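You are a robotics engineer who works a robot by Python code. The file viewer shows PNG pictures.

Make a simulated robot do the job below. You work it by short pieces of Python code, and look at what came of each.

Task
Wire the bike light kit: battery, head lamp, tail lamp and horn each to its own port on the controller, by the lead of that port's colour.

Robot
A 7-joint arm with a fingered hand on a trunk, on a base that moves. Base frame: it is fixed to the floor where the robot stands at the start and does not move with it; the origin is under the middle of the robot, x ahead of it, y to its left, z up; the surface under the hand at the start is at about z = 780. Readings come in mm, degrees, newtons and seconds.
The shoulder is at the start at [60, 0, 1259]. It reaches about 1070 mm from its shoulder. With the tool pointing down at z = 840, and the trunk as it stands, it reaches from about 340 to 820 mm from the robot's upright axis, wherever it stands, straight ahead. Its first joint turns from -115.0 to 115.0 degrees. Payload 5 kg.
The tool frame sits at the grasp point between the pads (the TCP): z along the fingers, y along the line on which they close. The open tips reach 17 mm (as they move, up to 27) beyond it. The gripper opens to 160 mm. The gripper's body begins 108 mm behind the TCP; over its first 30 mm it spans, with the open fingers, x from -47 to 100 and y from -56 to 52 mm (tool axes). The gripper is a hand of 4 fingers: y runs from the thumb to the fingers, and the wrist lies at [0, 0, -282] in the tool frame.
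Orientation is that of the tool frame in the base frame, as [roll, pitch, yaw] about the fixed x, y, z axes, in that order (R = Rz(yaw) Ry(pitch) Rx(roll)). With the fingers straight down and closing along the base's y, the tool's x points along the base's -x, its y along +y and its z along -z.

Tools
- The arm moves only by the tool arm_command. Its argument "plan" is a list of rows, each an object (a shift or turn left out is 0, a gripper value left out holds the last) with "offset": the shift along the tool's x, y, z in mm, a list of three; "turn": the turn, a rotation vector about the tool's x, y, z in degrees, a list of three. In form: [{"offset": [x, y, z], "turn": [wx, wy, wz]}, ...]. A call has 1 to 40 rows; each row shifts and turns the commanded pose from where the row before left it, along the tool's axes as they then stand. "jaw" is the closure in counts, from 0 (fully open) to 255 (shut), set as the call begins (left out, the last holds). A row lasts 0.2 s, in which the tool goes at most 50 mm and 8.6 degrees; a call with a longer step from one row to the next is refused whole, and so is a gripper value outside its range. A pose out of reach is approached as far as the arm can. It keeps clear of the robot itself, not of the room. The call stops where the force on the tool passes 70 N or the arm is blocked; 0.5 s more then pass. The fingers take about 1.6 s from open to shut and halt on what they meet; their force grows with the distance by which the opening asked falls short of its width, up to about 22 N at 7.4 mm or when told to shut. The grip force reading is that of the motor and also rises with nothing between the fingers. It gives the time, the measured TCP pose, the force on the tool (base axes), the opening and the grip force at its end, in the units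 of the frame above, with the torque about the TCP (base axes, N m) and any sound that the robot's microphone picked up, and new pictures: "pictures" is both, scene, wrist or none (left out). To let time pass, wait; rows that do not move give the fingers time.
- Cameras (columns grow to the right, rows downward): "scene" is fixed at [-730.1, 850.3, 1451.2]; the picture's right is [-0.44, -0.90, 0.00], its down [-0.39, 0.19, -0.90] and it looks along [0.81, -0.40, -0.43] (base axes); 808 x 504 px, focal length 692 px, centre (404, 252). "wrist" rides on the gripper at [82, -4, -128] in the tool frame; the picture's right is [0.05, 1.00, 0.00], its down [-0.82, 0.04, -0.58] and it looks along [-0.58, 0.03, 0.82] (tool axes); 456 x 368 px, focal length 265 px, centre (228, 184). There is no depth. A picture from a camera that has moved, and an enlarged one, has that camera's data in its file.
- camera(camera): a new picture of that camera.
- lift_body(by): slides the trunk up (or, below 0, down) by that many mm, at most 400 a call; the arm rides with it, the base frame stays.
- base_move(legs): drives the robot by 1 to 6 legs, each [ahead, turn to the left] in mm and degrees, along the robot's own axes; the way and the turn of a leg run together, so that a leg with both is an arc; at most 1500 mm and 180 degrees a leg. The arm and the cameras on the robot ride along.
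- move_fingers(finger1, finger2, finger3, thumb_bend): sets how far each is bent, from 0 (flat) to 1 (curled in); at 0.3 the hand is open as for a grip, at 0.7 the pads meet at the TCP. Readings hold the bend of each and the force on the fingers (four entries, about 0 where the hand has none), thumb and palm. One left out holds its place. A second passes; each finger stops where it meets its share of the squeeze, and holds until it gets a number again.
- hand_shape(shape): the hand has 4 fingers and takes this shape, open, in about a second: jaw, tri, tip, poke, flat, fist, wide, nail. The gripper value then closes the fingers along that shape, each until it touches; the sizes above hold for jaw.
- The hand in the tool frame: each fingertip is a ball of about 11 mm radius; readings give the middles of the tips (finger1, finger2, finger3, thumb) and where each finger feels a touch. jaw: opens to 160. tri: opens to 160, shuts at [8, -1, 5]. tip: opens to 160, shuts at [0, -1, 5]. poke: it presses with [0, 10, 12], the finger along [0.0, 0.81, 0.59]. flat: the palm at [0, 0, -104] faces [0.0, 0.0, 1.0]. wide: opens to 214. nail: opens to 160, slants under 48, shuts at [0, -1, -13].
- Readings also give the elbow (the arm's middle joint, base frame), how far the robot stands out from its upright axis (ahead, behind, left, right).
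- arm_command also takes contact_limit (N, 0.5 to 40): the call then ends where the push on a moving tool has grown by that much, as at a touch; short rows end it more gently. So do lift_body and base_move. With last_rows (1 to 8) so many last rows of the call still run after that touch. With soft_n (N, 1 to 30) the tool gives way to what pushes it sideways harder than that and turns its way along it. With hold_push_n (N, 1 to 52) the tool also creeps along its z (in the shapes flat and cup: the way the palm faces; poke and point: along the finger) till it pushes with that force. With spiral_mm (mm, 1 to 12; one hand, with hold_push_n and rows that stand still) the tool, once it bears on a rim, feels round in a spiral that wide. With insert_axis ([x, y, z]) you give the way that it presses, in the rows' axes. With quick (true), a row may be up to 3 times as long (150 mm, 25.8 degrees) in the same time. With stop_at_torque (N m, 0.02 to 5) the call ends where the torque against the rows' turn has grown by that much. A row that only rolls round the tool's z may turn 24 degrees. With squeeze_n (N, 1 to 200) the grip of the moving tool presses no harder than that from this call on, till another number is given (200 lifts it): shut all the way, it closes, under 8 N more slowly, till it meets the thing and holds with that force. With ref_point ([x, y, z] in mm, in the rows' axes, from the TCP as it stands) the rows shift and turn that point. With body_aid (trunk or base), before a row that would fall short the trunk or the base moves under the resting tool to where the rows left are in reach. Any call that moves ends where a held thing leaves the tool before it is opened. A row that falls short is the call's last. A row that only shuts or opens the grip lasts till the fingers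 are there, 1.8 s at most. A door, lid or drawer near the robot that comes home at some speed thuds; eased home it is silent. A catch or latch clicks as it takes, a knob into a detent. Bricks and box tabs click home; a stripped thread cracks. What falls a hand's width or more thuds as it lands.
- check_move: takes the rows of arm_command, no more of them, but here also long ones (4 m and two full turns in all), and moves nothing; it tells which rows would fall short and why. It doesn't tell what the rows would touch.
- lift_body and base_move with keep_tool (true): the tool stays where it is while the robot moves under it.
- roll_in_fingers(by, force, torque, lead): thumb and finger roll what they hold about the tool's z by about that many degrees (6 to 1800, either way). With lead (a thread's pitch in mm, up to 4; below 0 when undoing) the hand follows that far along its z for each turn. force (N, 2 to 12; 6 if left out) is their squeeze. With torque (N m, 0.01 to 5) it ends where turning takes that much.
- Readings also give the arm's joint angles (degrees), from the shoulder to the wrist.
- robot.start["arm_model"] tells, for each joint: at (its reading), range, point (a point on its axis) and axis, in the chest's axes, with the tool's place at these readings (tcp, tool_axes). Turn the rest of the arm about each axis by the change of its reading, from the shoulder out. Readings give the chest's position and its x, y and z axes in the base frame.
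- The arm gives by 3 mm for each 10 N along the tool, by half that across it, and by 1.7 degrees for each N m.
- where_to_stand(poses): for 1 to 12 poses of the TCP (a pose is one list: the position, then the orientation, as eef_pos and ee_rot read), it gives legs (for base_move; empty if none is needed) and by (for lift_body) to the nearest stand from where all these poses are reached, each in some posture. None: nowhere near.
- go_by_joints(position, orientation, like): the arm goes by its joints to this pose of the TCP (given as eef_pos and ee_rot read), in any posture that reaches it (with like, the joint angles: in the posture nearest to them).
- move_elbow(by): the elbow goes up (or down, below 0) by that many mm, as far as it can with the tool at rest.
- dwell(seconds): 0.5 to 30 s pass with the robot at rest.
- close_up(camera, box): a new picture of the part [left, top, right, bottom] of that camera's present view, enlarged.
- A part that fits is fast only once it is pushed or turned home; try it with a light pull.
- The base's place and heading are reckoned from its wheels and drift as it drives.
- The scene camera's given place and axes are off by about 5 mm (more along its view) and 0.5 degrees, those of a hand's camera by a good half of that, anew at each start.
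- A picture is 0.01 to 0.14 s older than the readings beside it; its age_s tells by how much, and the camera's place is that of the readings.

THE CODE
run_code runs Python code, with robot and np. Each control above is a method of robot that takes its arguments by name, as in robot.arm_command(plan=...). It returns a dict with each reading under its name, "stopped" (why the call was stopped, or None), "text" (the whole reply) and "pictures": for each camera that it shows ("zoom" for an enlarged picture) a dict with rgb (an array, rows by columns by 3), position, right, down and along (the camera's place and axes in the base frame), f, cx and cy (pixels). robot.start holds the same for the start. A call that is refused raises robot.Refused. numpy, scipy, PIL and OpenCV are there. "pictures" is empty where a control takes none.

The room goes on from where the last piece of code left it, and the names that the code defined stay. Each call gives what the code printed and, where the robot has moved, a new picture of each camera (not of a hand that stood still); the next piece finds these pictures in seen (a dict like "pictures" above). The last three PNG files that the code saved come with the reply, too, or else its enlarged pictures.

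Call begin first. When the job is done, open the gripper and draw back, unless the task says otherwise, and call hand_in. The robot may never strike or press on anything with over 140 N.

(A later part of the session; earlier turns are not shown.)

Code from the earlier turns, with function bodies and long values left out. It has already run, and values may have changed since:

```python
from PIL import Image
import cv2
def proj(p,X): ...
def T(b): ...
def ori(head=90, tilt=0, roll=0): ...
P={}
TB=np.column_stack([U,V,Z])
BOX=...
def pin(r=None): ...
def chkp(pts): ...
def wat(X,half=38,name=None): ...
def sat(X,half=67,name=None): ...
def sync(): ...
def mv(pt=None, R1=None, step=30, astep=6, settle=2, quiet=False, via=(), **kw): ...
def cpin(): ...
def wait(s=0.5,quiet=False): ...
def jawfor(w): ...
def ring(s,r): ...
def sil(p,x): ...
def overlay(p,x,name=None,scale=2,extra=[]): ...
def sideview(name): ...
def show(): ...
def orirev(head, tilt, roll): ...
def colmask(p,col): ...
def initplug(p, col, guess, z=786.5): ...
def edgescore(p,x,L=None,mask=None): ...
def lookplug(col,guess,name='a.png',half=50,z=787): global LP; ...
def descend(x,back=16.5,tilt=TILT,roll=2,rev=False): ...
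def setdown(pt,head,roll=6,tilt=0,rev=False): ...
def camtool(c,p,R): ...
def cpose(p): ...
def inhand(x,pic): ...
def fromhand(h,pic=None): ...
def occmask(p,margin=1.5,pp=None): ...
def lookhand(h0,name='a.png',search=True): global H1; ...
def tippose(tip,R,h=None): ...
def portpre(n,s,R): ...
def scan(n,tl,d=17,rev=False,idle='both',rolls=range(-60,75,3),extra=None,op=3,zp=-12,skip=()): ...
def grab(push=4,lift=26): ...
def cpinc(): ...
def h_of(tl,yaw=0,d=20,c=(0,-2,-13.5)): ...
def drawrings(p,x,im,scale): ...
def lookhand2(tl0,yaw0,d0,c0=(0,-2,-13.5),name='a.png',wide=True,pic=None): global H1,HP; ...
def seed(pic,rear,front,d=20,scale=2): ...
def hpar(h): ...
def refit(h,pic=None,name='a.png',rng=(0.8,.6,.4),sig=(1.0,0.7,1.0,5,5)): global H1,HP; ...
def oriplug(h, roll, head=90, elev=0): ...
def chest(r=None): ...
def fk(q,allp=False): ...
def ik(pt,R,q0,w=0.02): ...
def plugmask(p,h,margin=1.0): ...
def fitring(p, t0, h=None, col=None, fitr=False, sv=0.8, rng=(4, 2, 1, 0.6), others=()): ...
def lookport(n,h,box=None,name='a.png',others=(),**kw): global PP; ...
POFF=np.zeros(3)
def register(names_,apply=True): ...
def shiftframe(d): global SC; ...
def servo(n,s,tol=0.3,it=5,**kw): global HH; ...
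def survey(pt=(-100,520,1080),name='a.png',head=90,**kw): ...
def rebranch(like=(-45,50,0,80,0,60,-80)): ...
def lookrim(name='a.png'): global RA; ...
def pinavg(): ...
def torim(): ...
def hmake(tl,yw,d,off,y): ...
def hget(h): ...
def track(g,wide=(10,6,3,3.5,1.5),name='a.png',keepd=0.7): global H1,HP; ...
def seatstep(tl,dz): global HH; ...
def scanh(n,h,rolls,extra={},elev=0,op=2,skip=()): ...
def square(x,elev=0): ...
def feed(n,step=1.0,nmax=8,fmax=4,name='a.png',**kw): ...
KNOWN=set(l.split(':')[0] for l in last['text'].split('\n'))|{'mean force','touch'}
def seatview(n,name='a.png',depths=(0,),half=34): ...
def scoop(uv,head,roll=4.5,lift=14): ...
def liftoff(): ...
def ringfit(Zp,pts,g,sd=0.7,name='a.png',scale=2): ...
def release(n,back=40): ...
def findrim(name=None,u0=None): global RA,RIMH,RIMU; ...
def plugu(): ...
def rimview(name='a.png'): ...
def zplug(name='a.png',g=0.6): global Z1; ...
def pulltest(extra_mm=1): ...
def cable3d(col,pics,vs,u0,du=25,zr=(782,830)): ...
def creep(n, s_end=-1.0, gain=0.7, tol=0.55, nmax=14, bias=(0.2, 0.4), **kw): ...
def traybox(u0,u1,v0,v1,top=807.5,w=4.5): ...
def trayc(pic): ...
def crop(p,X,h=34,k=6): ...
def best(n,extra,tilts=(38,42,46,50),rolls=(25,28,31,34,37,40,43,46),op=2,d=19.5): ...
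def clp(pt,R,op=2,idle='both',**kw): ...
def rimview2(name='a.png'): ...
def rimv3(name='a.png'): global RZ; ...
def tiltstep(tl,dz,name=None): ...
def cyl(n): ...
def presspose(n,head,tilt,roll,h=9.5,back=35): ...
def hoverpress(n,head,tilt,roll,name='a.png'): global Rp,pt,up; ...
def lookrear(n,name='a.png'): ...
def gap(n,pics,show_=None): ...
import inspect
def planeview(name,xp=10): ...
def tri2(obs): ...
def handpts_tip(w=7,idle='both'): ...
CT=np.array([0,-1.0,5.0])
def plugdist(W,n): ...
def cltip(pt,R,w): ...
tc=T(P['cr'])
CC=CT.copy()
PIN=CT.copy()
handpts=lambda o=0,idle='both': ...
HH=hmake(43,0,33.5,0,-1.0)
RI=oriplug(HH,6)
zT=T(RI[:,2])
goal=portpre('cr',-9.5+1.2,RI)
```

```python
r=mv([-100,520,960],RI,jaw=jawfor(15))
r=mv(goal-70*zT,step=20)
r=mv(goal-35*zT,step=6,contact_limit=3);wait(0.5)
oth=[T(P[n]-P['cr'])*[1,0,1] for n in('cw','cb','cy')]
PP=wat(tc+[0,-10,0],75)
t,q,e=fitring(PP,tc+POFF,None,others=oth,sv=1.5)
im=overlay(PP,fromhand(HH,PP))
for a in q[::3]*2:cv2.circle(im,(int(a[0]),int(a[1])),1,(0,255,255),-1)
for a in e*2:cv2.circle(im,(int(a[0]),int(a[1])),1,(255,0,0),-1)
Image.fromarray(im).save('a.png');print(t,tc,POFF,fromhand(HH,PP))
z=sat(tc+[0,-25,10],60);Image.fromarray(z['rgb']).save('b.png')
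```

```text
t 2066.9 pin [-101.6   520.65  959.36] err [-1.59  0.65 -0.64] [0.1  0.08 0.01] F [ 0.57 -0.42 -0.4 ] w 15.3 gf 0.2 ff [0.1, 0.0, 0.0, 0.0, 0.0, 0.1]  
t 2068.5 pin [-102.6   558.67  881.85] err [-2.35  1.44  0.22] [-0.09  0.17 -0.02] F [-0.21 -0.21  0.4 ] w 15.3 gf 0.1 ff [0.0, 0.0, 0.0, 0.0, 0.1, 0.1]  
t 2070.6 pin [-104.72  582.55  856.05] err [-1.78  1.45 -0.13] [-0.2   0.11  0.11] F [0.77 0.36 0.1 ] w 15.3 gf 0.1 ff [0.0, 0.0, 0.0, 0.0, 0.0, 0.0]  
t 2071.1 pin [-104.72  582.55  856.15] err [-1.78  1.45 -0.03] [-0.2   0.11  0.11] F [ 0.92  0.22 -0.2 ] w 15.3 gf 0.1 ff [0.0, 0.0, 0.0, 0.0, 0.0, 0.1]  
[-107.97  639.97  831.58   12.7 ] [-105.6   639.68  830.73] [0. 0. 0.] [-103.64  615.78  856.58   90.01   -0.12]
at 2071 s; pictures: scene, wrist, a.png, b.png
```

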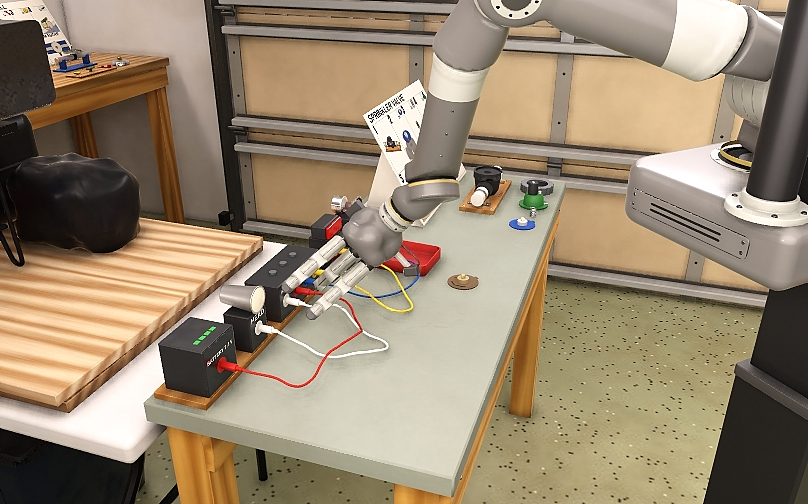

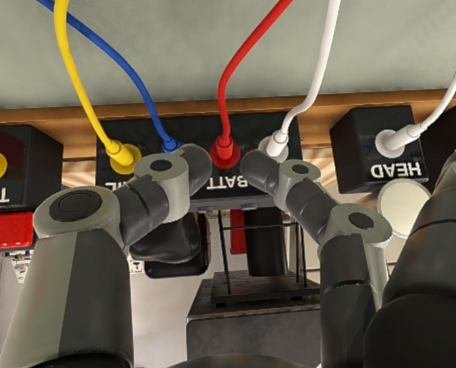

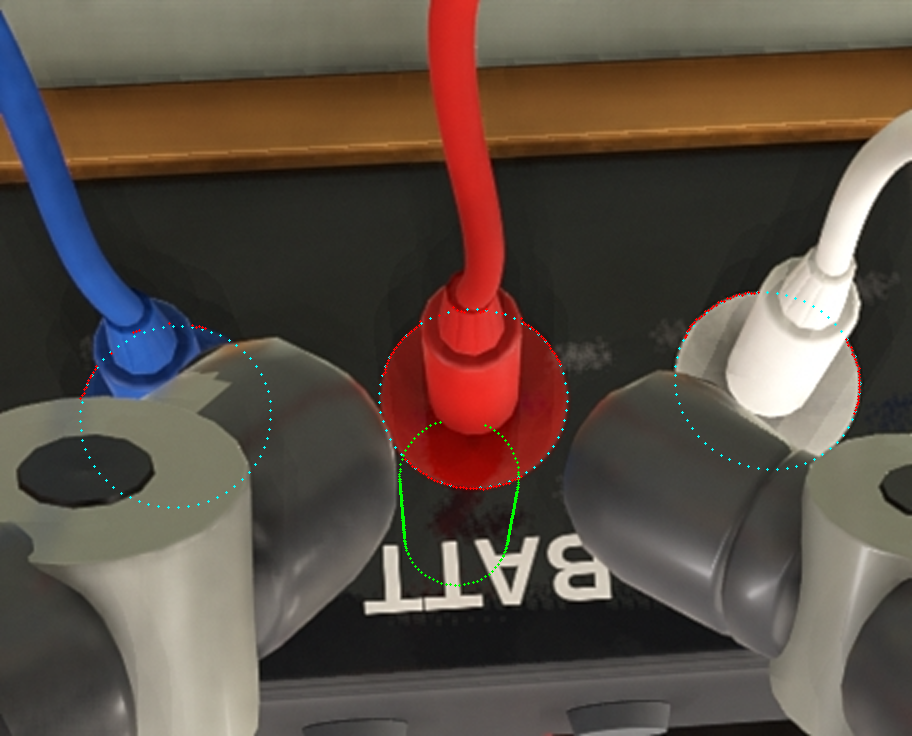

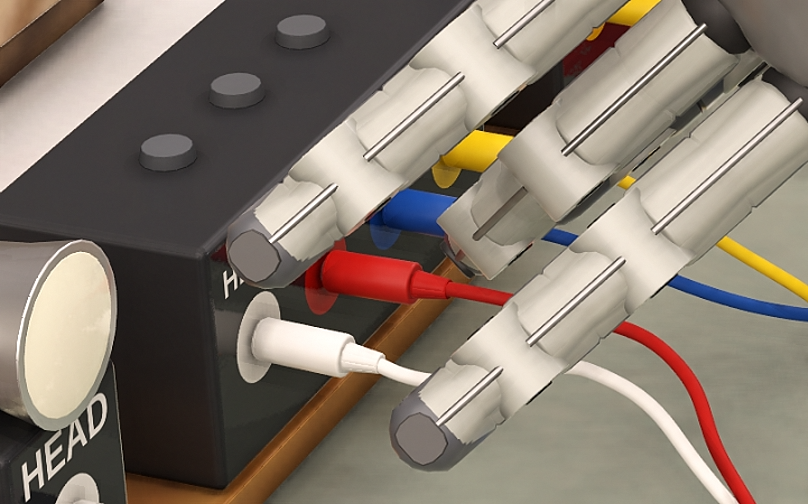

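```python
def lookcr(name='a.png'):
    global PP
    PP=wat(tc+[0,-18,0],42)
    t,q,e=fitring(PP,tc+[-2,0,0.8],None,others=(),sv=1.5)
    x=fromhand(HH,PP);im=overlay(PP,x)
    for a in q[::3]*2:cv2.circle(im,(int(a[0]),int(a[1])),1,(0,255,255),-1)
    for a in e*2:cv2.circle(im,(int(a[0]),int(a[1])),1,(255,0,0),-1)
    p,R=cpose(PP)
    a=proj(PP,p+R@CT)*2;cv2.drawMarker(im,(int(a[0]),int(a[1])),(255,0,255),cv2.MARKER_CROSS,14,1)
    if name:Image.fromarray(im).save(name)
    print('ring',t,len(e),'virt',x,'ring-virt',t[:3]-x[:3]);return t[:3]-x[:3]
goal2=goal+[0.8,-0.8,0.5]
r=mv(goal2-13*zT,step=3,contact_limit=2);wait(0.5)
e=lookcr();print(e-13*zT)
z=sat(tc+[0,-25,10],60);Image.fromarray(z['rgb']).save('b.png')
```

```text
t 2073.2 pin [-105.87  596.25  841.65] err [-2.05  0.95  0.97] [-0.2   0.11  0.11] F [0.56 0.71 0.6 ] w 15.3 gf 0.1 ff [0.0, 0.0, 0.1, 0.0, 0.1, 0.0]  
t 2073.8 pin [-105.8   596.32  841.65] err [-1.98  1.02  0.97] [-0.2   0.11  0.11] F [-0.56 -0.29  0.1 ] w 15.3 gf 0.0 ff [0.0, 0.0, 0.0, 0.1, 0.0, 0.0]  
ring [-107.93  639.64  831.33   12.69] 64 virt [-105.37  629.8   842.04   89.98   -0.07] ring-virt [ -2.56   9.83 -10.72]
[-1.57  0.97 -1.26]
at 2074 s; pictures: scene, wrist, a.png, b.png
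```

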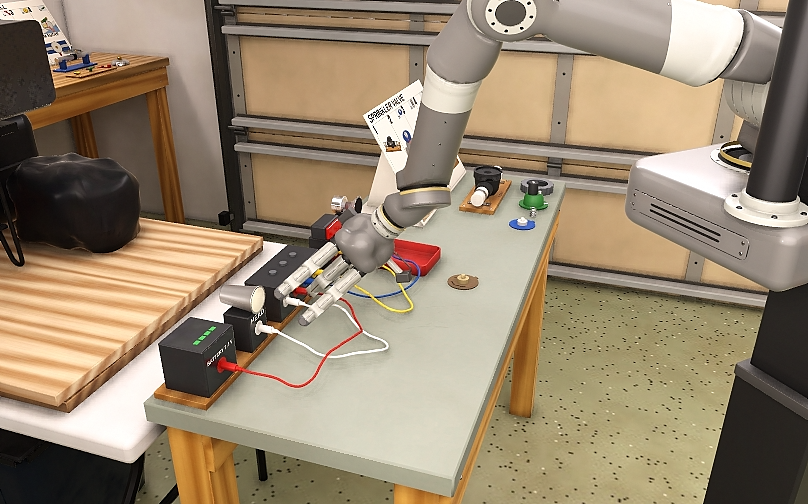

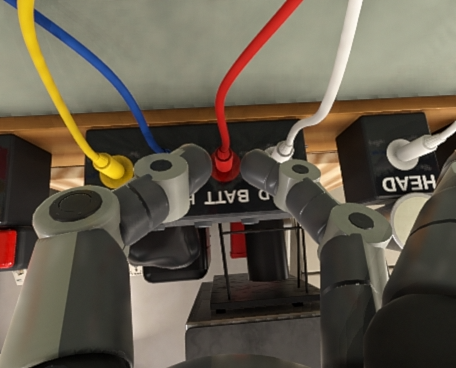

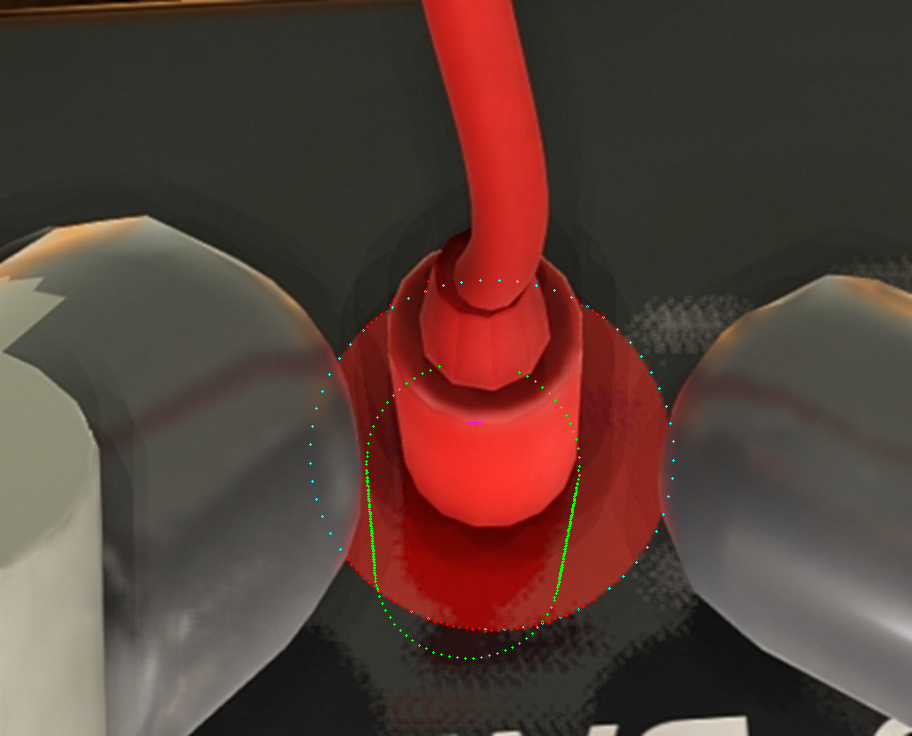

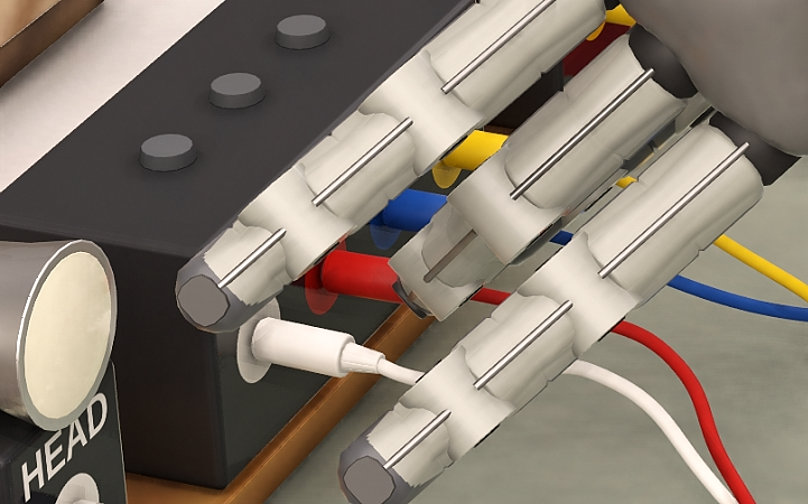

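```python
goal2=goal2+[1.0,-0.3,-2.0]
r=mv(goal2-4*zT,step=2,contact_limit=2);wait(0.5)
e=lookcr();print(e-4*zT)
z=sat(tc+[0,-25,10],60);Image.fromarray(z['rgb']).save('b.png')
```

```text
t 2075.5 pin [-104.6   602.42  833.45] err [-1.09  1.28  1.32] [-0.2   0.11  0.11] F [-0.57 -0.01  0.2 ] w 15.3 gf 0.1 ff [0.1, 0.0, 0.1, 0.1, 0.1, 0.1]  
t 2076.0 pin [-104.6   602.42  833.45] err [-1.09  1.28  1.32] [-0.2   0.11  0.11] F [-0.85  0.27  0.1 ] w 15.3 gf 0.0 ff [0.1, 0.0, 0.1, 0.0, 0.0, 0.1]  
ring [-108.03  639.79  830.53   12.69] 91 virt [-104.74  635.02  832.36   89.91   -0.1 ] ring-virt [-3.29  4.77 -1.82]
[-2.99  2.04  1.08]
at 2076 s; pictures: scene, wrist, a.png, b.png
```

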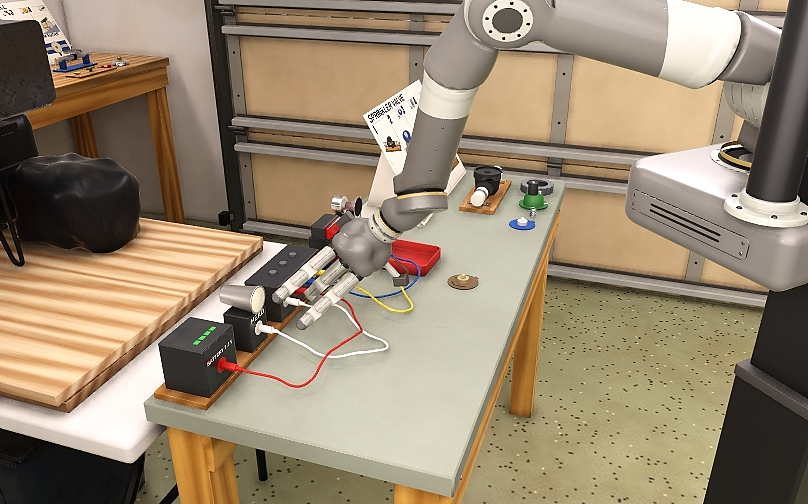

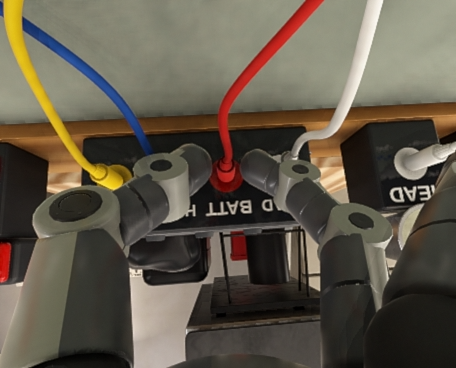

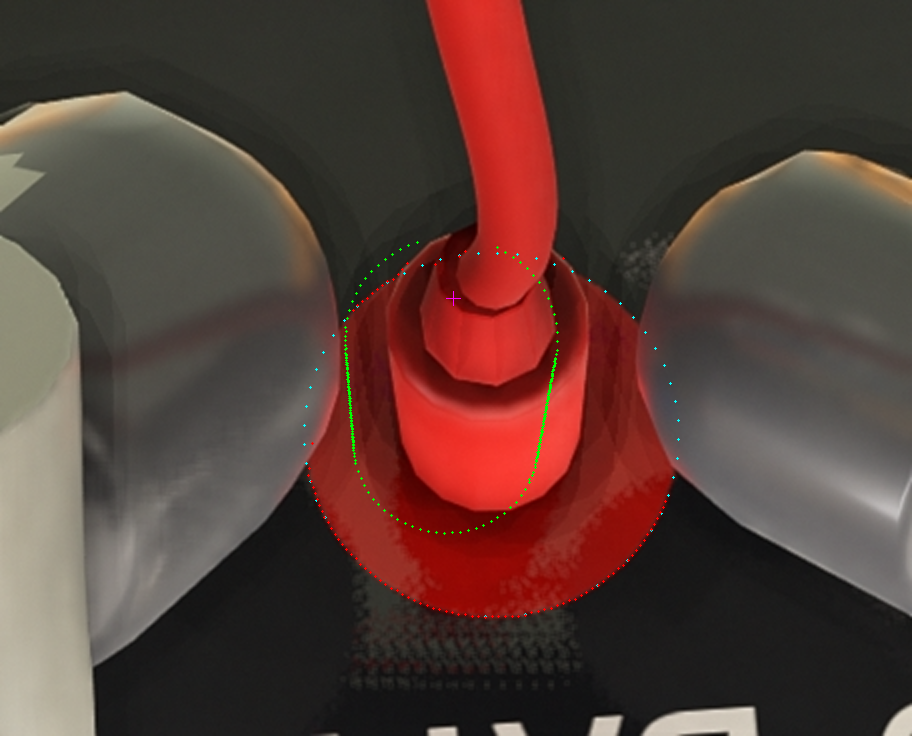

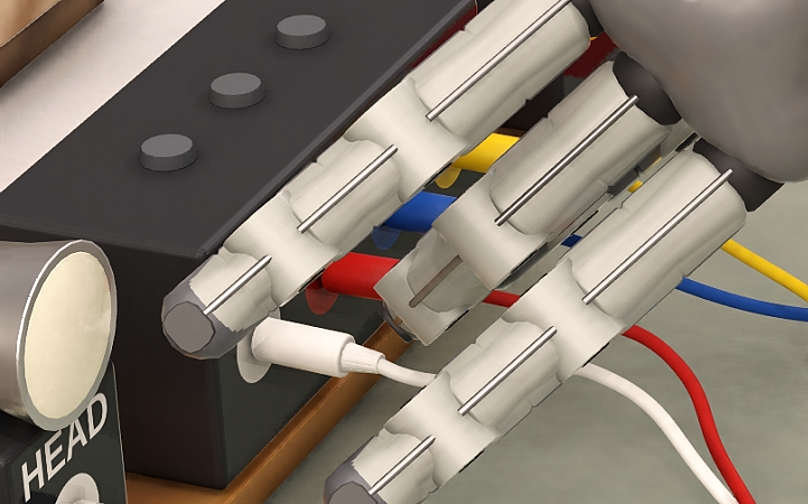

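```python
goal2=goal2+[0,0.3,-0.6]
r=mv(goal2,step=1.5,contact_limit=2);wait(0.5)
e=lookcr()
z=sat(tc+[0,-25,10],60);Image.fromarray(z['rgb']).save('b.png')
```

```text
t 2077.4 pin [-106.18  604.66  830.15] err [-2.37  0.5   1.53] [-0.2   0.11  0.11] F [ 1.06 -0.06  0.7 ] w 15.3 gf 0.2 ff [0.0, 0.0, 0.0, 0.0, 0.0, 0.0]  
t 2077.9 pin [-106.18  604.52  830.25] err [-2.36  0.35  1.63] [-0.2   0.11  0.11] F [-0.    0.14  0.3 ] w 15.3 gf 0.0 ff [0.0, 0.1, 0.1, 0.0, 0.0, 0.0]  
ring [-107.23  640.1   831.6    12.69] 100 virt [-105.14  638.31  830.2    90.03    0.05] ring-virt [-2.09  1.8   1.39]
at 2078 s; pictures: scene, wrist, a.png, b.png
```

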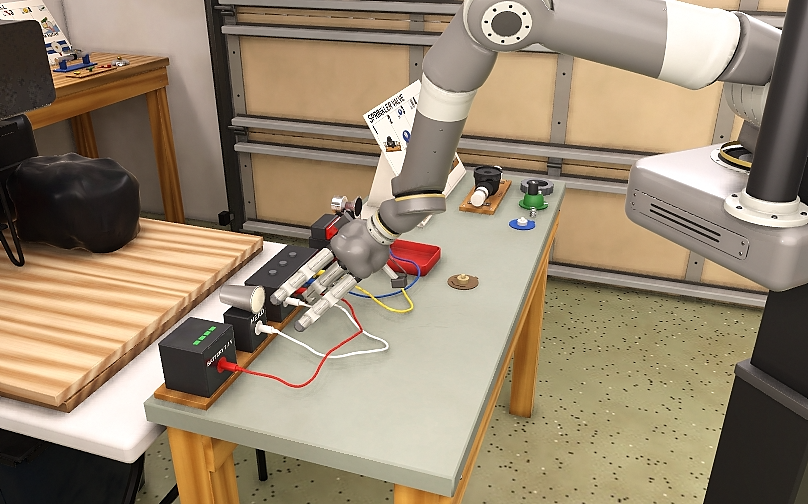

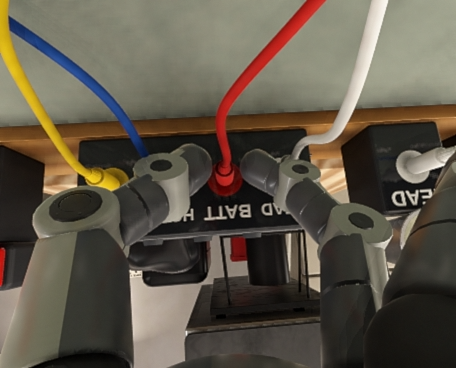

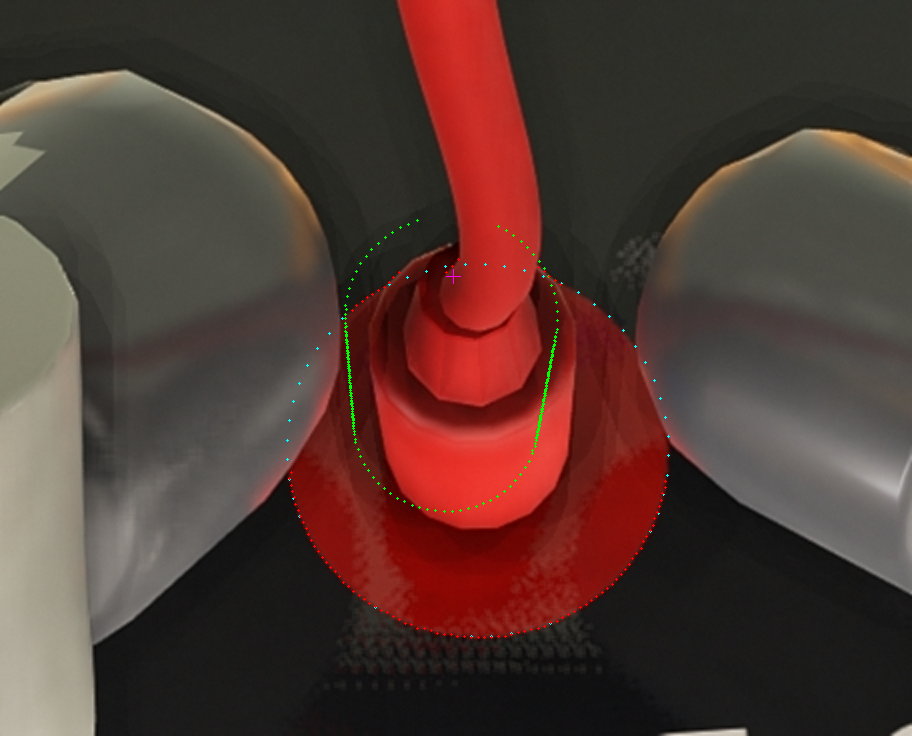

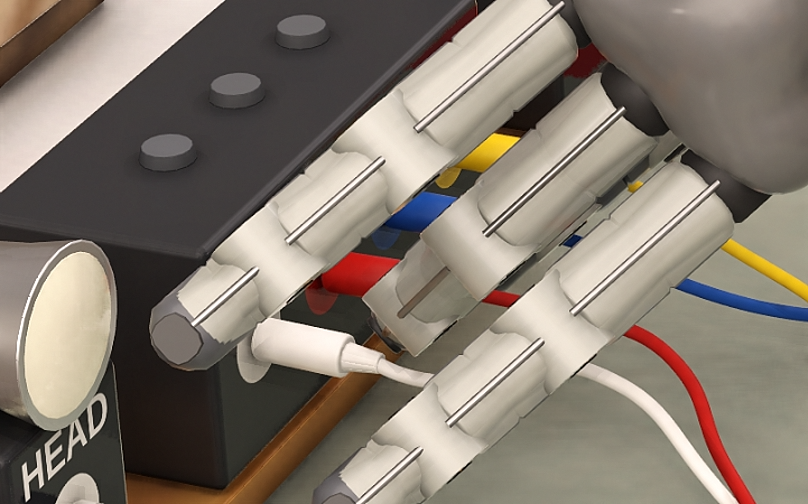

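```python
r=mv(jaw=255,squeeze_n=5,settle=9);print(T(r['mean force']),r['fingertips'])
e=lookcr()
z=sat(tc+[0,-25,10],60);Image.fromarray(z['rgb']).save('b.png')
```

```text
t 2080.7 pin [-105.82  604.6   830.05] err [-2.01  0.43  1.43] [-0.2   0.11  0.11] F [-0.57  0.42  0.2 ] w 0.1 gf 4.9 ff [0.0, 5.2, 0.1, 0.0, 4.6, 0.0]  {'touch': [None, [-1.0, 3.3, 8.1], None, [0.8, -4.2, 5.7]]}
[-0.42 -0.23 -0.11] [[30.0, 100.0, 2.2], [-0.3, 10.9, 6.6], [-30.5, 101.0, 0.6], [-0.1, -14.2, 3.8]]
ring [-107.28  640.5   831.51   12.69] 61 virt [-104.8   638.31  830.01   90.05    0.05] ring-virt [-2.47  2.19  1.5 ]
at 2081 s; pictures: scene, wrist, a.png, b.png
```

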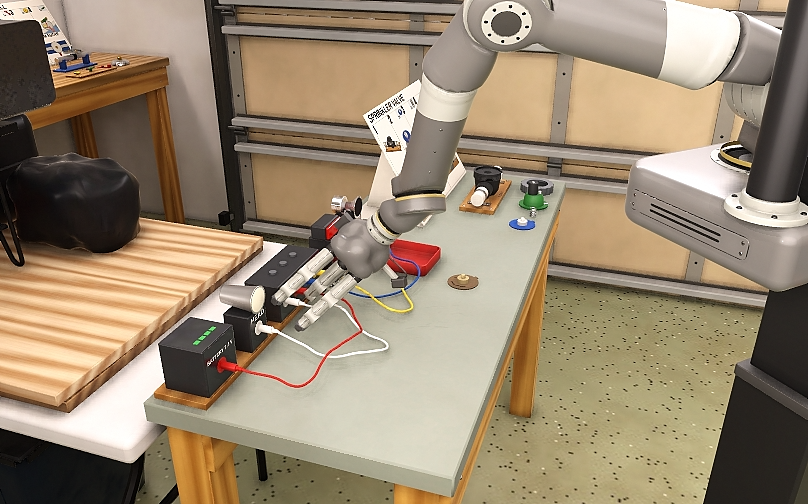

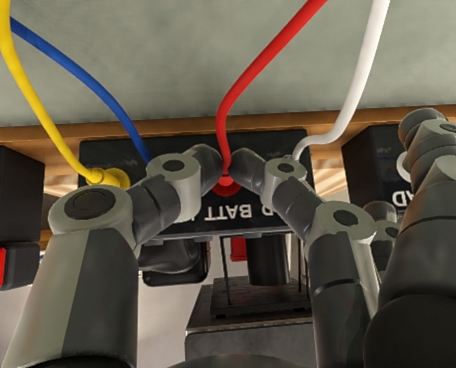

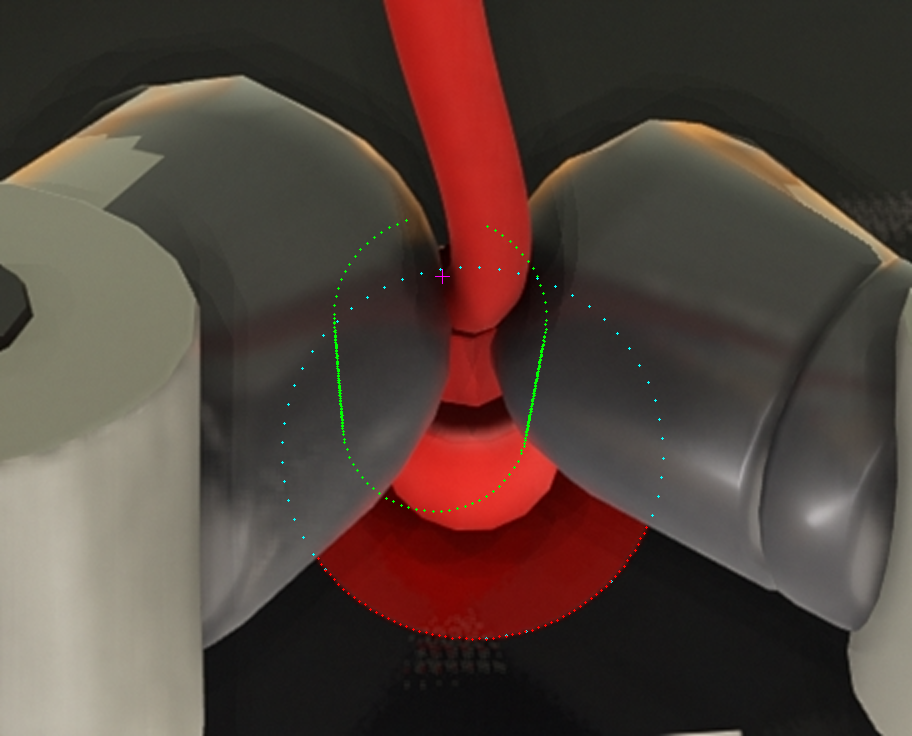

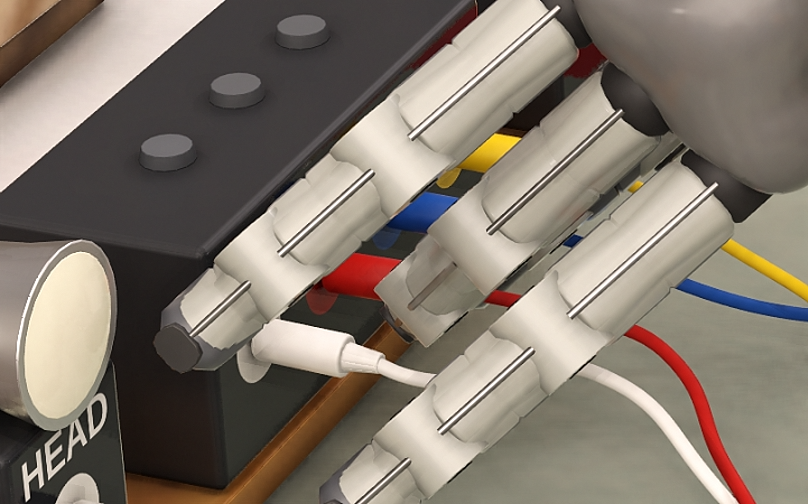

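```python
r=mv(squeeze_n=15,settle=5);print(T(r['mean force']),r['fingertips'])
def stepv(dv,du=0,dz=0):
    r=mv(cpin()+[du,dv,dz],step=0.5,settle=3,quiet=True);F=T(r['mean force'])
    extra=[l for l in r['text'].split('\n') if l.split(':')[0] not in KNOWN]
    print(pin(r),'F',F,'ff',r['finger forces'],r.get('touch'),r['fingertips'][1],r['fingertips'][3],extra);return F,r,extra
for i in range(5):
    F,r,ex=stepv(1.0)
    if abs(F[1])>6 or np.hypot(F[0],F[2])>3.5 or r['stopped'] or ex:break
e=lookcr()
z=sat(tc+[0,-25,10],60);Image.fromarray(z['rgb']).save('b.png')
```

```text
t 2082.0 pin [-105.68  604.6   830.05] err [-1.87  0.43  1.43] [-0.2   0.11  0.11] F [-0.55 -1.   -0.3 ] w 0.0 gf 14.6 ff [0.0, 8.6, 0.0, 0.0, 8.5, 0.0]  {'touch': [None, [-0.6, 3.0, 7.6], None, [1.3, -2.6, 5.9]]}
[-0.53  0.16 -0.04] [[29.6, 95.5, 4.2], [-0.3, 10.9, 6.6], [-30.8, 94.9, 3.8], [0.7, -12.8, 4.2]]
[-105.69  604.88  830.45] F [-0.15 -2.77 -0.02] ff [0.0, 9.2, 0.0, 0.0, 8.8, 0.0] [None, [-2.0, 3.2, 7.8], None, [1.0, -3.2, 5.6]] [-0.3, 10.9, 6.6] [0.7, -12.8, 4.2] []
[-106.61  605.08  828.35] F [-0.38 -4.61  0.2 ] ff [0.1, 9.1, 0.1, 0.1, 9.2, 0.0] [None, [-0.7, 3.1, 7.6], None, [1.3, -3.6, 5.8]] [-0.3, 10.9, 6.6] [0.7, -12.8, 4.2] []
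[-106.47  605.23  828.15] F [ 0.03 -5.75  0.05] ff [0.1, 9.7, 0.0, 0.0, 9.2, 0.0] [None, [-1.8, 2.7, 8.2], None, [0.2, -3.2, 5.8]] [-0.3, 10.9, 6.6] [0.7, -12.8, 4.2] []
[-106.26  605.3   828.85] F [-0.27 -5.73 -0.12] ff [0.0, 9.5, 0.1, 0.0, 9.2, 0.0] [None, [-0.6, 3.4, 8.3], None, [0.5, -2.9, 6.6]] [-0.3, 10.9, 6.6] [0.7, -12.8, 4.2] []
[-105.22  607.22  829.35] F [-0.73 -8.93 -0.08] ff [0.1, 10.7, 0.0, 0.0, 9.6, 0.0] [None, [-1.7, 3.0, 8.0], None, [1.2, -2.7, 6.0]] [-0.3, 10.9, 6.6] [0.7, -12.8, 4.2] []
ring [-108.7   640.09  831.3    12.69] 58 virt [-106.03  639.1   829.77   90.07   -0.28] ring-virt [-2.67  0.99  1.53]
at 2088 s; pictures: scene, wrist, a.png, b.png
```

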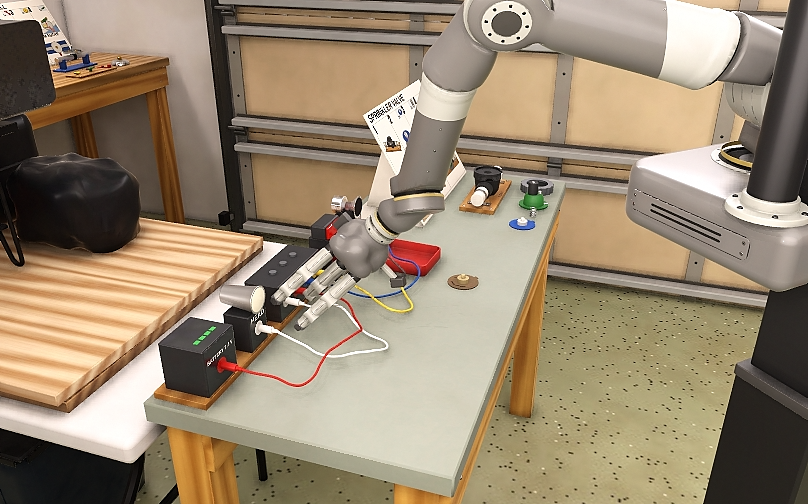

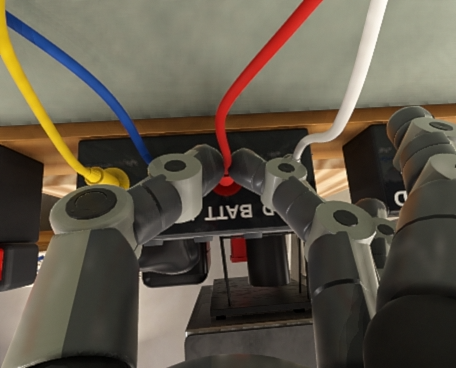

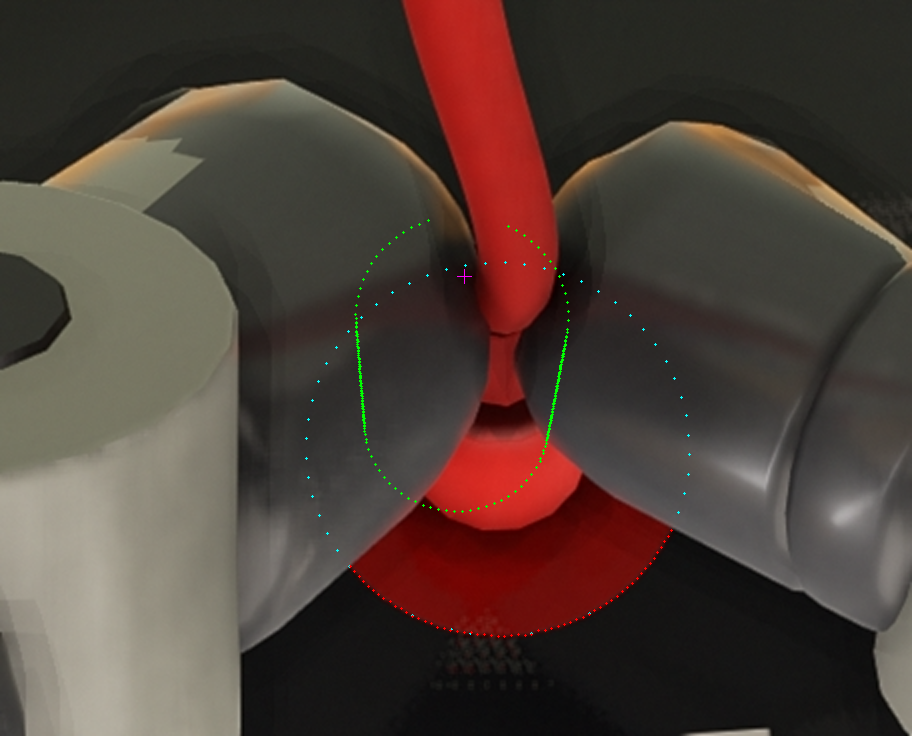

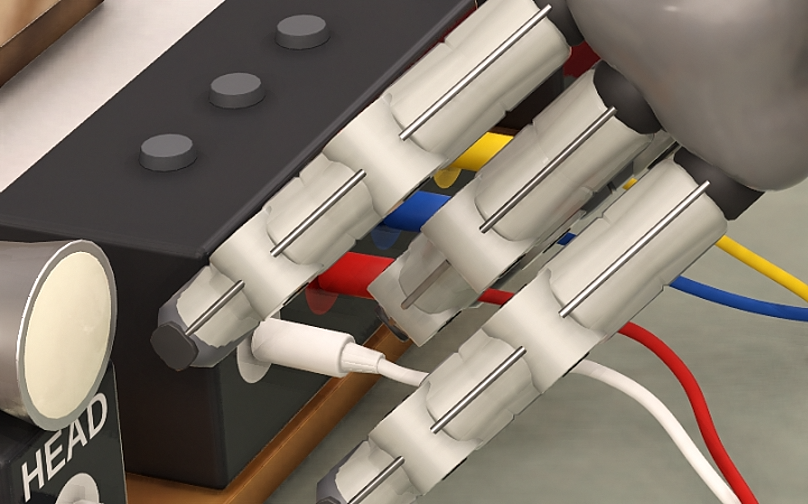

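```python
for i in range(4):
    F,r,ex=stepv(0.8)
    e=lookcr()
    if abs(F[1])>11.8 or np.hypot(F[0],F[2])>3.5 or r['stopped'] or ex:break
z=sat(tc+[0,-15,0],30);Image.fromarray(z['rgb']).save('b.png')
```

```text
[-105.22  607.22  829.35] F [-0.89 -8.67  0.2 ] ff [0.1, 10.8, 0.1, 0.0, 9.8, 0.0] [None, [-0.6, 2.8, 8.5], None, [1.6, -3.0, 6.0]] [-0.3, 10.9, 6.6] [0.7, -12.8, 4.2] []
ring [-108.76  640.18  831.27   12.69] 58 virt [-106.11  639.17  829.77   90.07   -0.28] ring-virt [-2.65  1.01  1.5 ]
[-105.58  607.42  829.04] F [-0.95 -9.8   0.15] ff [0.0, 10.9, 0.1, 0.0, 10.2, 0.0] [None, [-0.9, 2.5, 8.1], None, [0.8, -3.4, 5.4]] [-0.3, 10.9, 6.6] [0.7, -12.8, 4.2] []
ring [-108.7   640.13  831.3    12.69] 58 virt [-106.41  639.36  829.5    90.05   -0.3 ] ring-virt [-2.29  0.77  1.8 ]
[-105.52  607.5   828.94] F [ -1.56 -10.98   0.37] ff [0.2, 11.6, 0.0, 0.0, 10.2, 0.0] [None, [-0.8, 2.9, 7.4], None, [1.5, -2.7, 6.3]] [-0.3, 10.9, 6.6] [0.7, -12.8, 4.2] []
ring [-108.72  640.18  831.3    12.69] 59 virt [-106.32  639.42  829.37   90.09   -0.31] ring-virt [-2.4   0.75  1.93]
[-105.52  607.5   828.94] F [ -1.44 -11.01   0.68] ff [0.1, 11.7, 0.1, 0.0, 10.2, 0.0] [None, [-1.2, 2.3, 8.2], None, [1.9, -2.5, 5.9]] [-0.3, 10.9, 6.6] [0.7, -12.8, 4.2] []
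ring [-108.74  640.12  831.32   12.69] 59 virt [-106.32  639.42  829.37   90.09   -0.31] ring-virt [-2.42  0.7   1.95]
at 2093 s; pictures: scene, wrist, a.png, b.png
```

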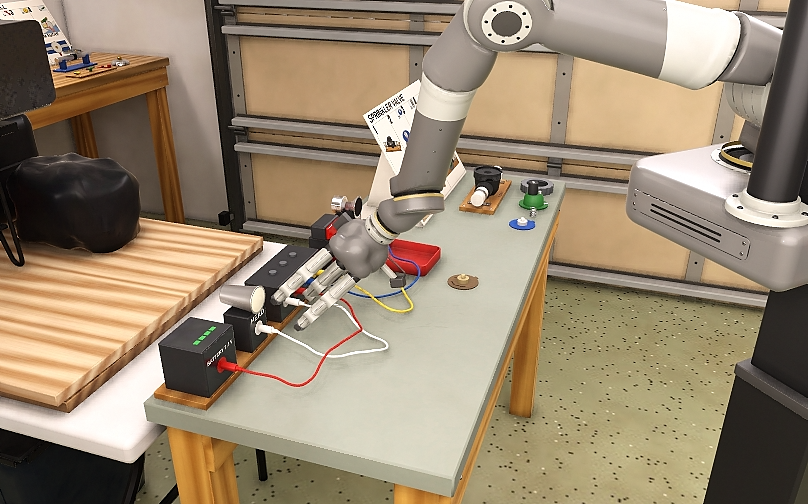

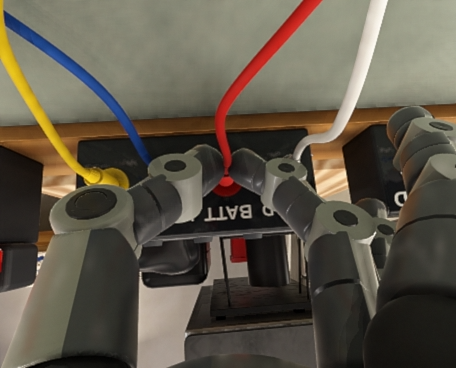

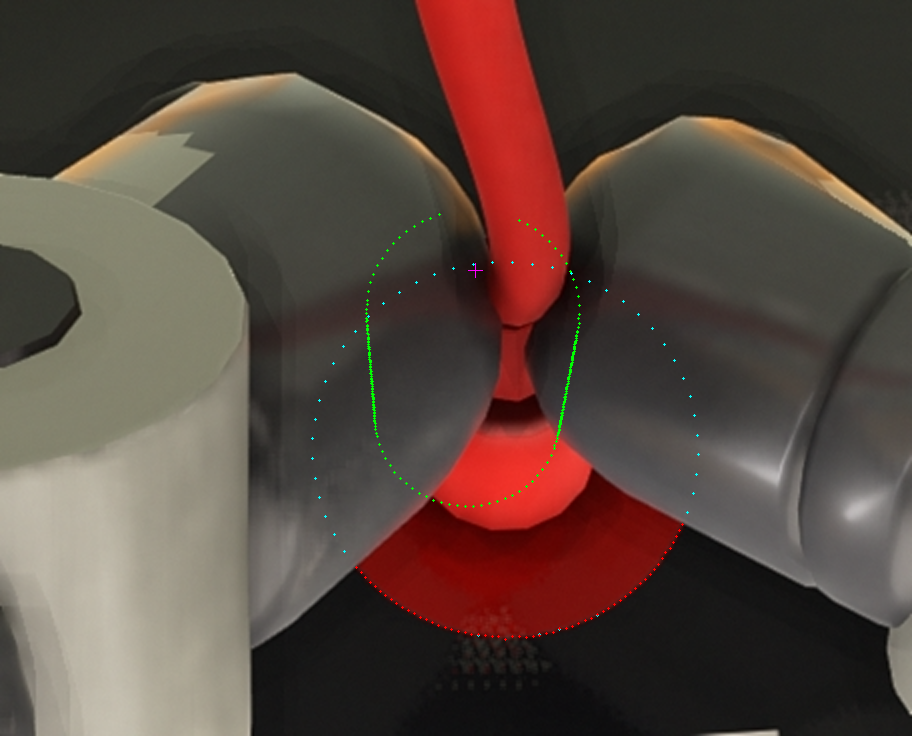

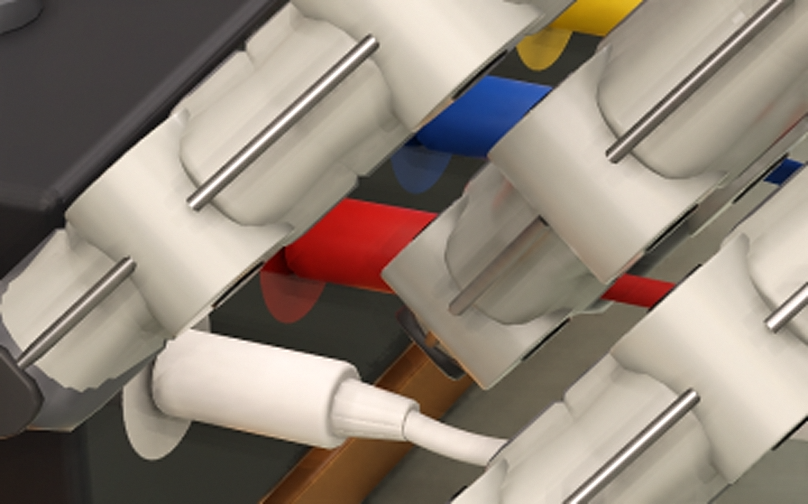

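```python
for i in range(3):
    F,r,ex=stepv(0.9,-0.15)
    e=lookcr()
    if abs(F[1])>13.3 or np.hypot(F[0],F[2])>3.5 or r['stopped'] or ex:break
for i in range(16):
    F,r,ex=stepv(-1.2 if F[1]<-4 else -0.7)
    if F[1]>-1.3:break
e=lookcr()
z=sat(tc+[0,-15,0],30);Image.fromarray(z['rgb']).save('b.png')
```

```text
[-105.29  607.71  829.24] F [ -1.93 -13.09   0.17] ff [0.1, 12.4, 0.0, 0.0, 10.4, 0.1] [None, [-1.0, 3.3, 7.8], None, [0.7, -3.3, 5.4]] [-0.3, 10.9, 6.6] [0.7, -12.8, 4.2] []
ring [-108.68  640.56  831.54   12.69] 57 virt [-106.24  641.19  829.67   90.13   -0.4 ] ring-virt [-2.45 -0.63  1.87]
[-105.84  606.29  828.74] F [ -0.94 -16.34   0.95] ff [0.1, 13.2, 0.0, 0.0, 11.5, 0.0] [None, [-1.5, 2.8, 8.0], None, [0.3, -2.6, 6.7]] [-0.3, 10.9, 6.6] [0.7, -12.8, 4.2] []
ring [-108.09  640.53  830.61   12.69] 58 virt [-105.95  641.63  828.2    89.99   -0.48] ring-virt [-2.15 -1.1   2.4 ]
[-106.05  606.08  828.85] F [ -1.53 -13.59   1.06] ff [0.0, 12.6, 0.0, 0.1, 11.1, 0.0] [None, [-0.2, 2.7, 8.0], None, [0.5, -2.7, 5.7]] [-0.3, 10.9, 6.6] [0.7, -12.8, 4.2] []
[-105.98  606.01  829.25] F [ -1.94 -11.64   0.78] ff [0.1, 12.3, 0.0, 0.1, 10.6, 0.1] [None, [-1.0, 3.0, 8.0], None, [1.0, -3.2, 6.4]] [-0.3, 10.9, 6.6] [0.7, -12.8, 4.2] []
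[-105.91  605.8   829.25] F [-1.59 -8.84  0.53] ff [0.0, 11.7, 0.0, 0.1, 10.3, 0.1] [None, [-0.6, 3.6, 8.3], None, [1.6, -2.6, 6.6]] [-0.3, 10.9, 6.6] [0.7, -12.8, 4.2] []
[-105.7   606.01  829.15] F [-1.3  -6.87  0.42] ff [0.0, 11.2, 0.0, 0.0, 10.4, 0.1] [None, [-1.3, 3.3, 8.4], None, [1.8, -2.9, 6.1]] [-0.3, 10.9, 6.6] [0.7, -12.8, 4.2] []
[-105.7   605.88  829.15] F [-1.51 -5.    0.09] ff [0.0, 10.9, 0.0, 0.1, 10.0, 0.0] [None, [-0.9, 2.6, 8.1], None, [1.1, -3.0, 6.4]] [-0.3, 10.9, 6.6] [0.7, -12.8, 4.2] []
[-106.25  605.73  829.15] F [-0.07 -1.59  0.17] ff [0.0, 9.8, 0.1, 0.0, 10.2, 0.0] [None, [-0.7, 3.2, 8.2], None, [1.6, -3.7, 6.0]] [-0.3, 10.9, 6.6] [0.7, -12.8, 4.2] []
[-106.27  606.16  830.76] F [-1.83  0.18  0.41] ff [0.1, 10.4, 0.1, 0.0, 9.2, 0.0] [None, [-1.4, 2.6, 7.4], None, [0.8, -3.1, 5.8]] [-0.3, 10.9, 6.6] [0.7, -12.8, 4.2] []
ring [-107.63  640.38  831.67   12.69] 57 virt [-105.32  639.49  830.1    90.04   -0.05] ring-virt [-2.31  0.89  1.57]
at 2104 s; pictures: scene, wrist, a.png, b.png
```

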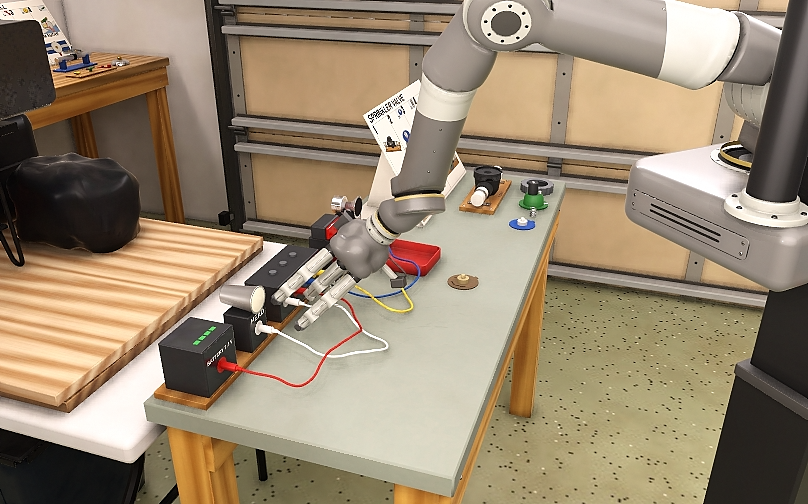

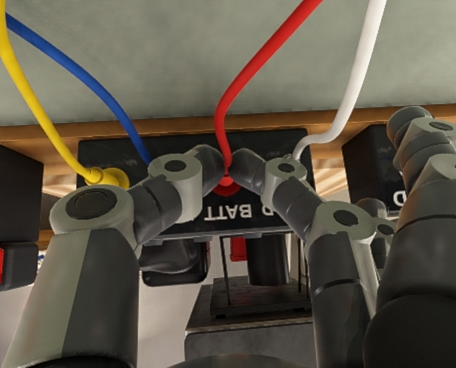

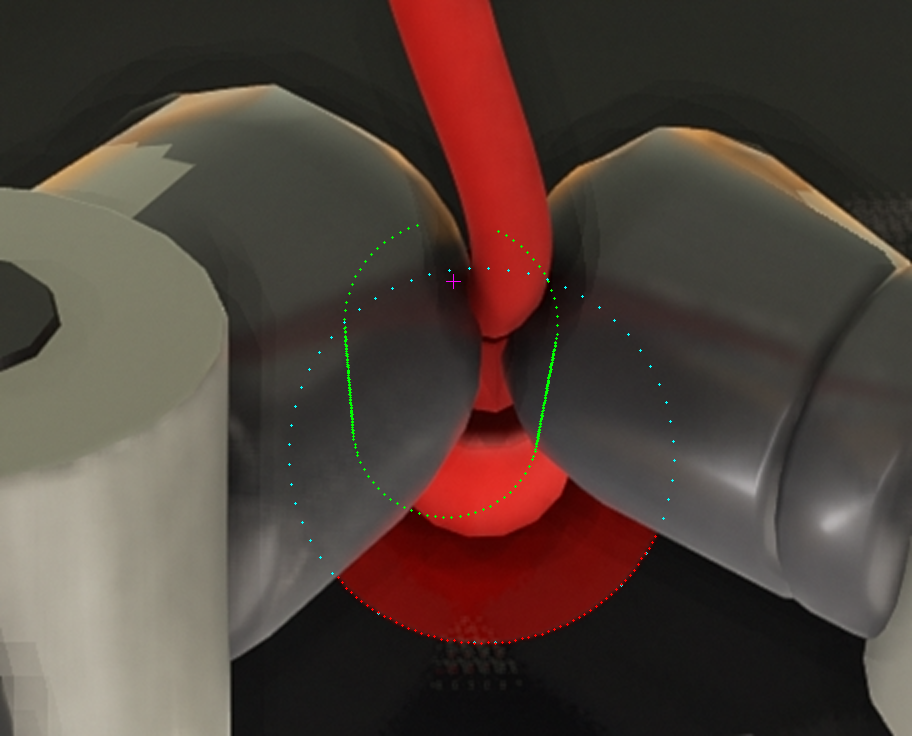

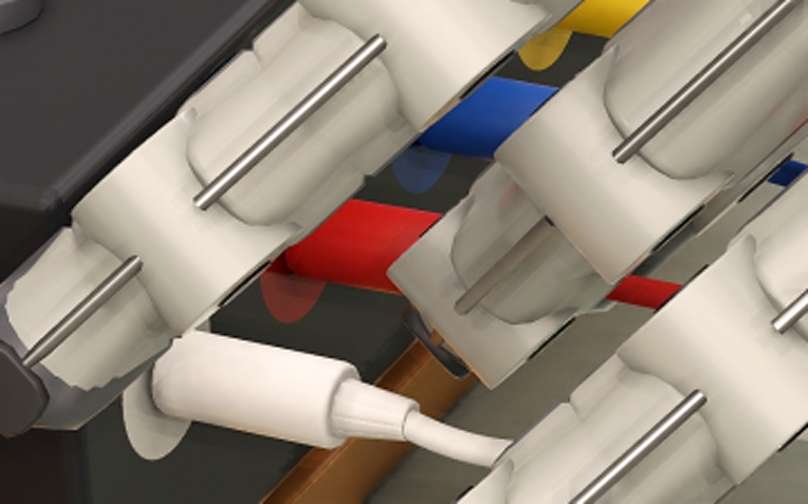

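```python
r=mv(jaw=jawfor(13),settle=7)
r=mv(cpin()-12*zT,step=3,contact_limit=2.5)
if not r['stopped']:
    r=mv(cpin()-40*zT,step=8,contact_limit=4)
if not r['stopped']:
    r=mv(cpin()+[0,-30,70],step=20)
    r=mv([-100,520,975],ori(90,-22,0),jaw=0,squeeze_n=200);wait(0.5)
    for n in ['cw','cb','cy']:
        x=gap(n,[wat(T(P[n])+[0,-16,0],36),sat(T(P[n])+[0,-15,0],22)])
    x=gap('cr',[wat(T(P['cr'])+[0,-16,0],36),sat(T(P['cr'])+[0,-15,0],22)],'a.png')
    z=wat([-86,620,831],90);Image.fromarray(z['rgb']).save('b.png')
```

```text
t 2106.2 pin [-105.69  606.02  830.65] err [-1.59 -0.26  2.03] [-0.1   0.1   0.01] F [-0.27 -0.99 -0.3 ] w 14.1 gf 0.1 ff [0.1, 0.2, 0.0, 0.1, 0.0, 0.0]  
t 2107.6 pin [-104.27  599.03  837.55] err [-1.08  0.94  0.2 ] [-0.1   0.1   0.01] F [-0.42 -0.71 -0.4 ] w 14.1 gf 0.1 ff [0.0, 0.0, 0.0, 0.1, 0.0, 0.1]  
t 2109.8 pin [-101.84  572.33  866.85] err [-1.71  1.52  0.41] [-0.1   0.1   0.01] F [-0.57  0.7  -0.5 ] w 14.1 gf 0.1 ff [0.1, 0.1, 0.0, 0.1, 0.0, 0.0]  
t 2111.3 pin [-102.73  538.8   936.65] err [-2.59 -2.01  0.21] [-0.1   0.1   0.01] F [-0.29  0.28  1.5 ] w 14.1 gf 0.1 ff [0.0, 0.0, 0.1, 0.0, 0.0, 0.0]  
t 2114.3 pin [-101.79  519.07  976.66] err [-1.81 -0.97  1.66] [ 0.3  -0.09  0.4 ] F [ 0.   -0.28  0.  ] w 159.9 gf 0.1 ff [0.0, 0.0, 0.0, 0.0, 0.0, 0.0]  
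t 2114.8 pin [-101.66  519.64  976.25] err [-1.68 -0.4   1.26] [ 0.4  -0.09  0.1 ] F [ 1.21 -0.76 -0.2 ] w 159.9 gf 0.0 ff [0.0, 0.0, 0.0, 0.1, 0.0, 0.1]  
cw shoulder-ring [-0.04 -0.62 -0.22] head 90.0 elev 1.9
cb shoulder-ring [-0.04 -0.46 -0.14] head 89.5 elev 0.6
cy shoulder-ring [ 0.08  0.07 -0.14] head 89.7 elev 0.5
cr shoulder-ring [ 0.13 -0.1  -0.14] head 91.3 elev 0.5
at 2115 s; pictures: scene, wrist, a.png, b.png
```

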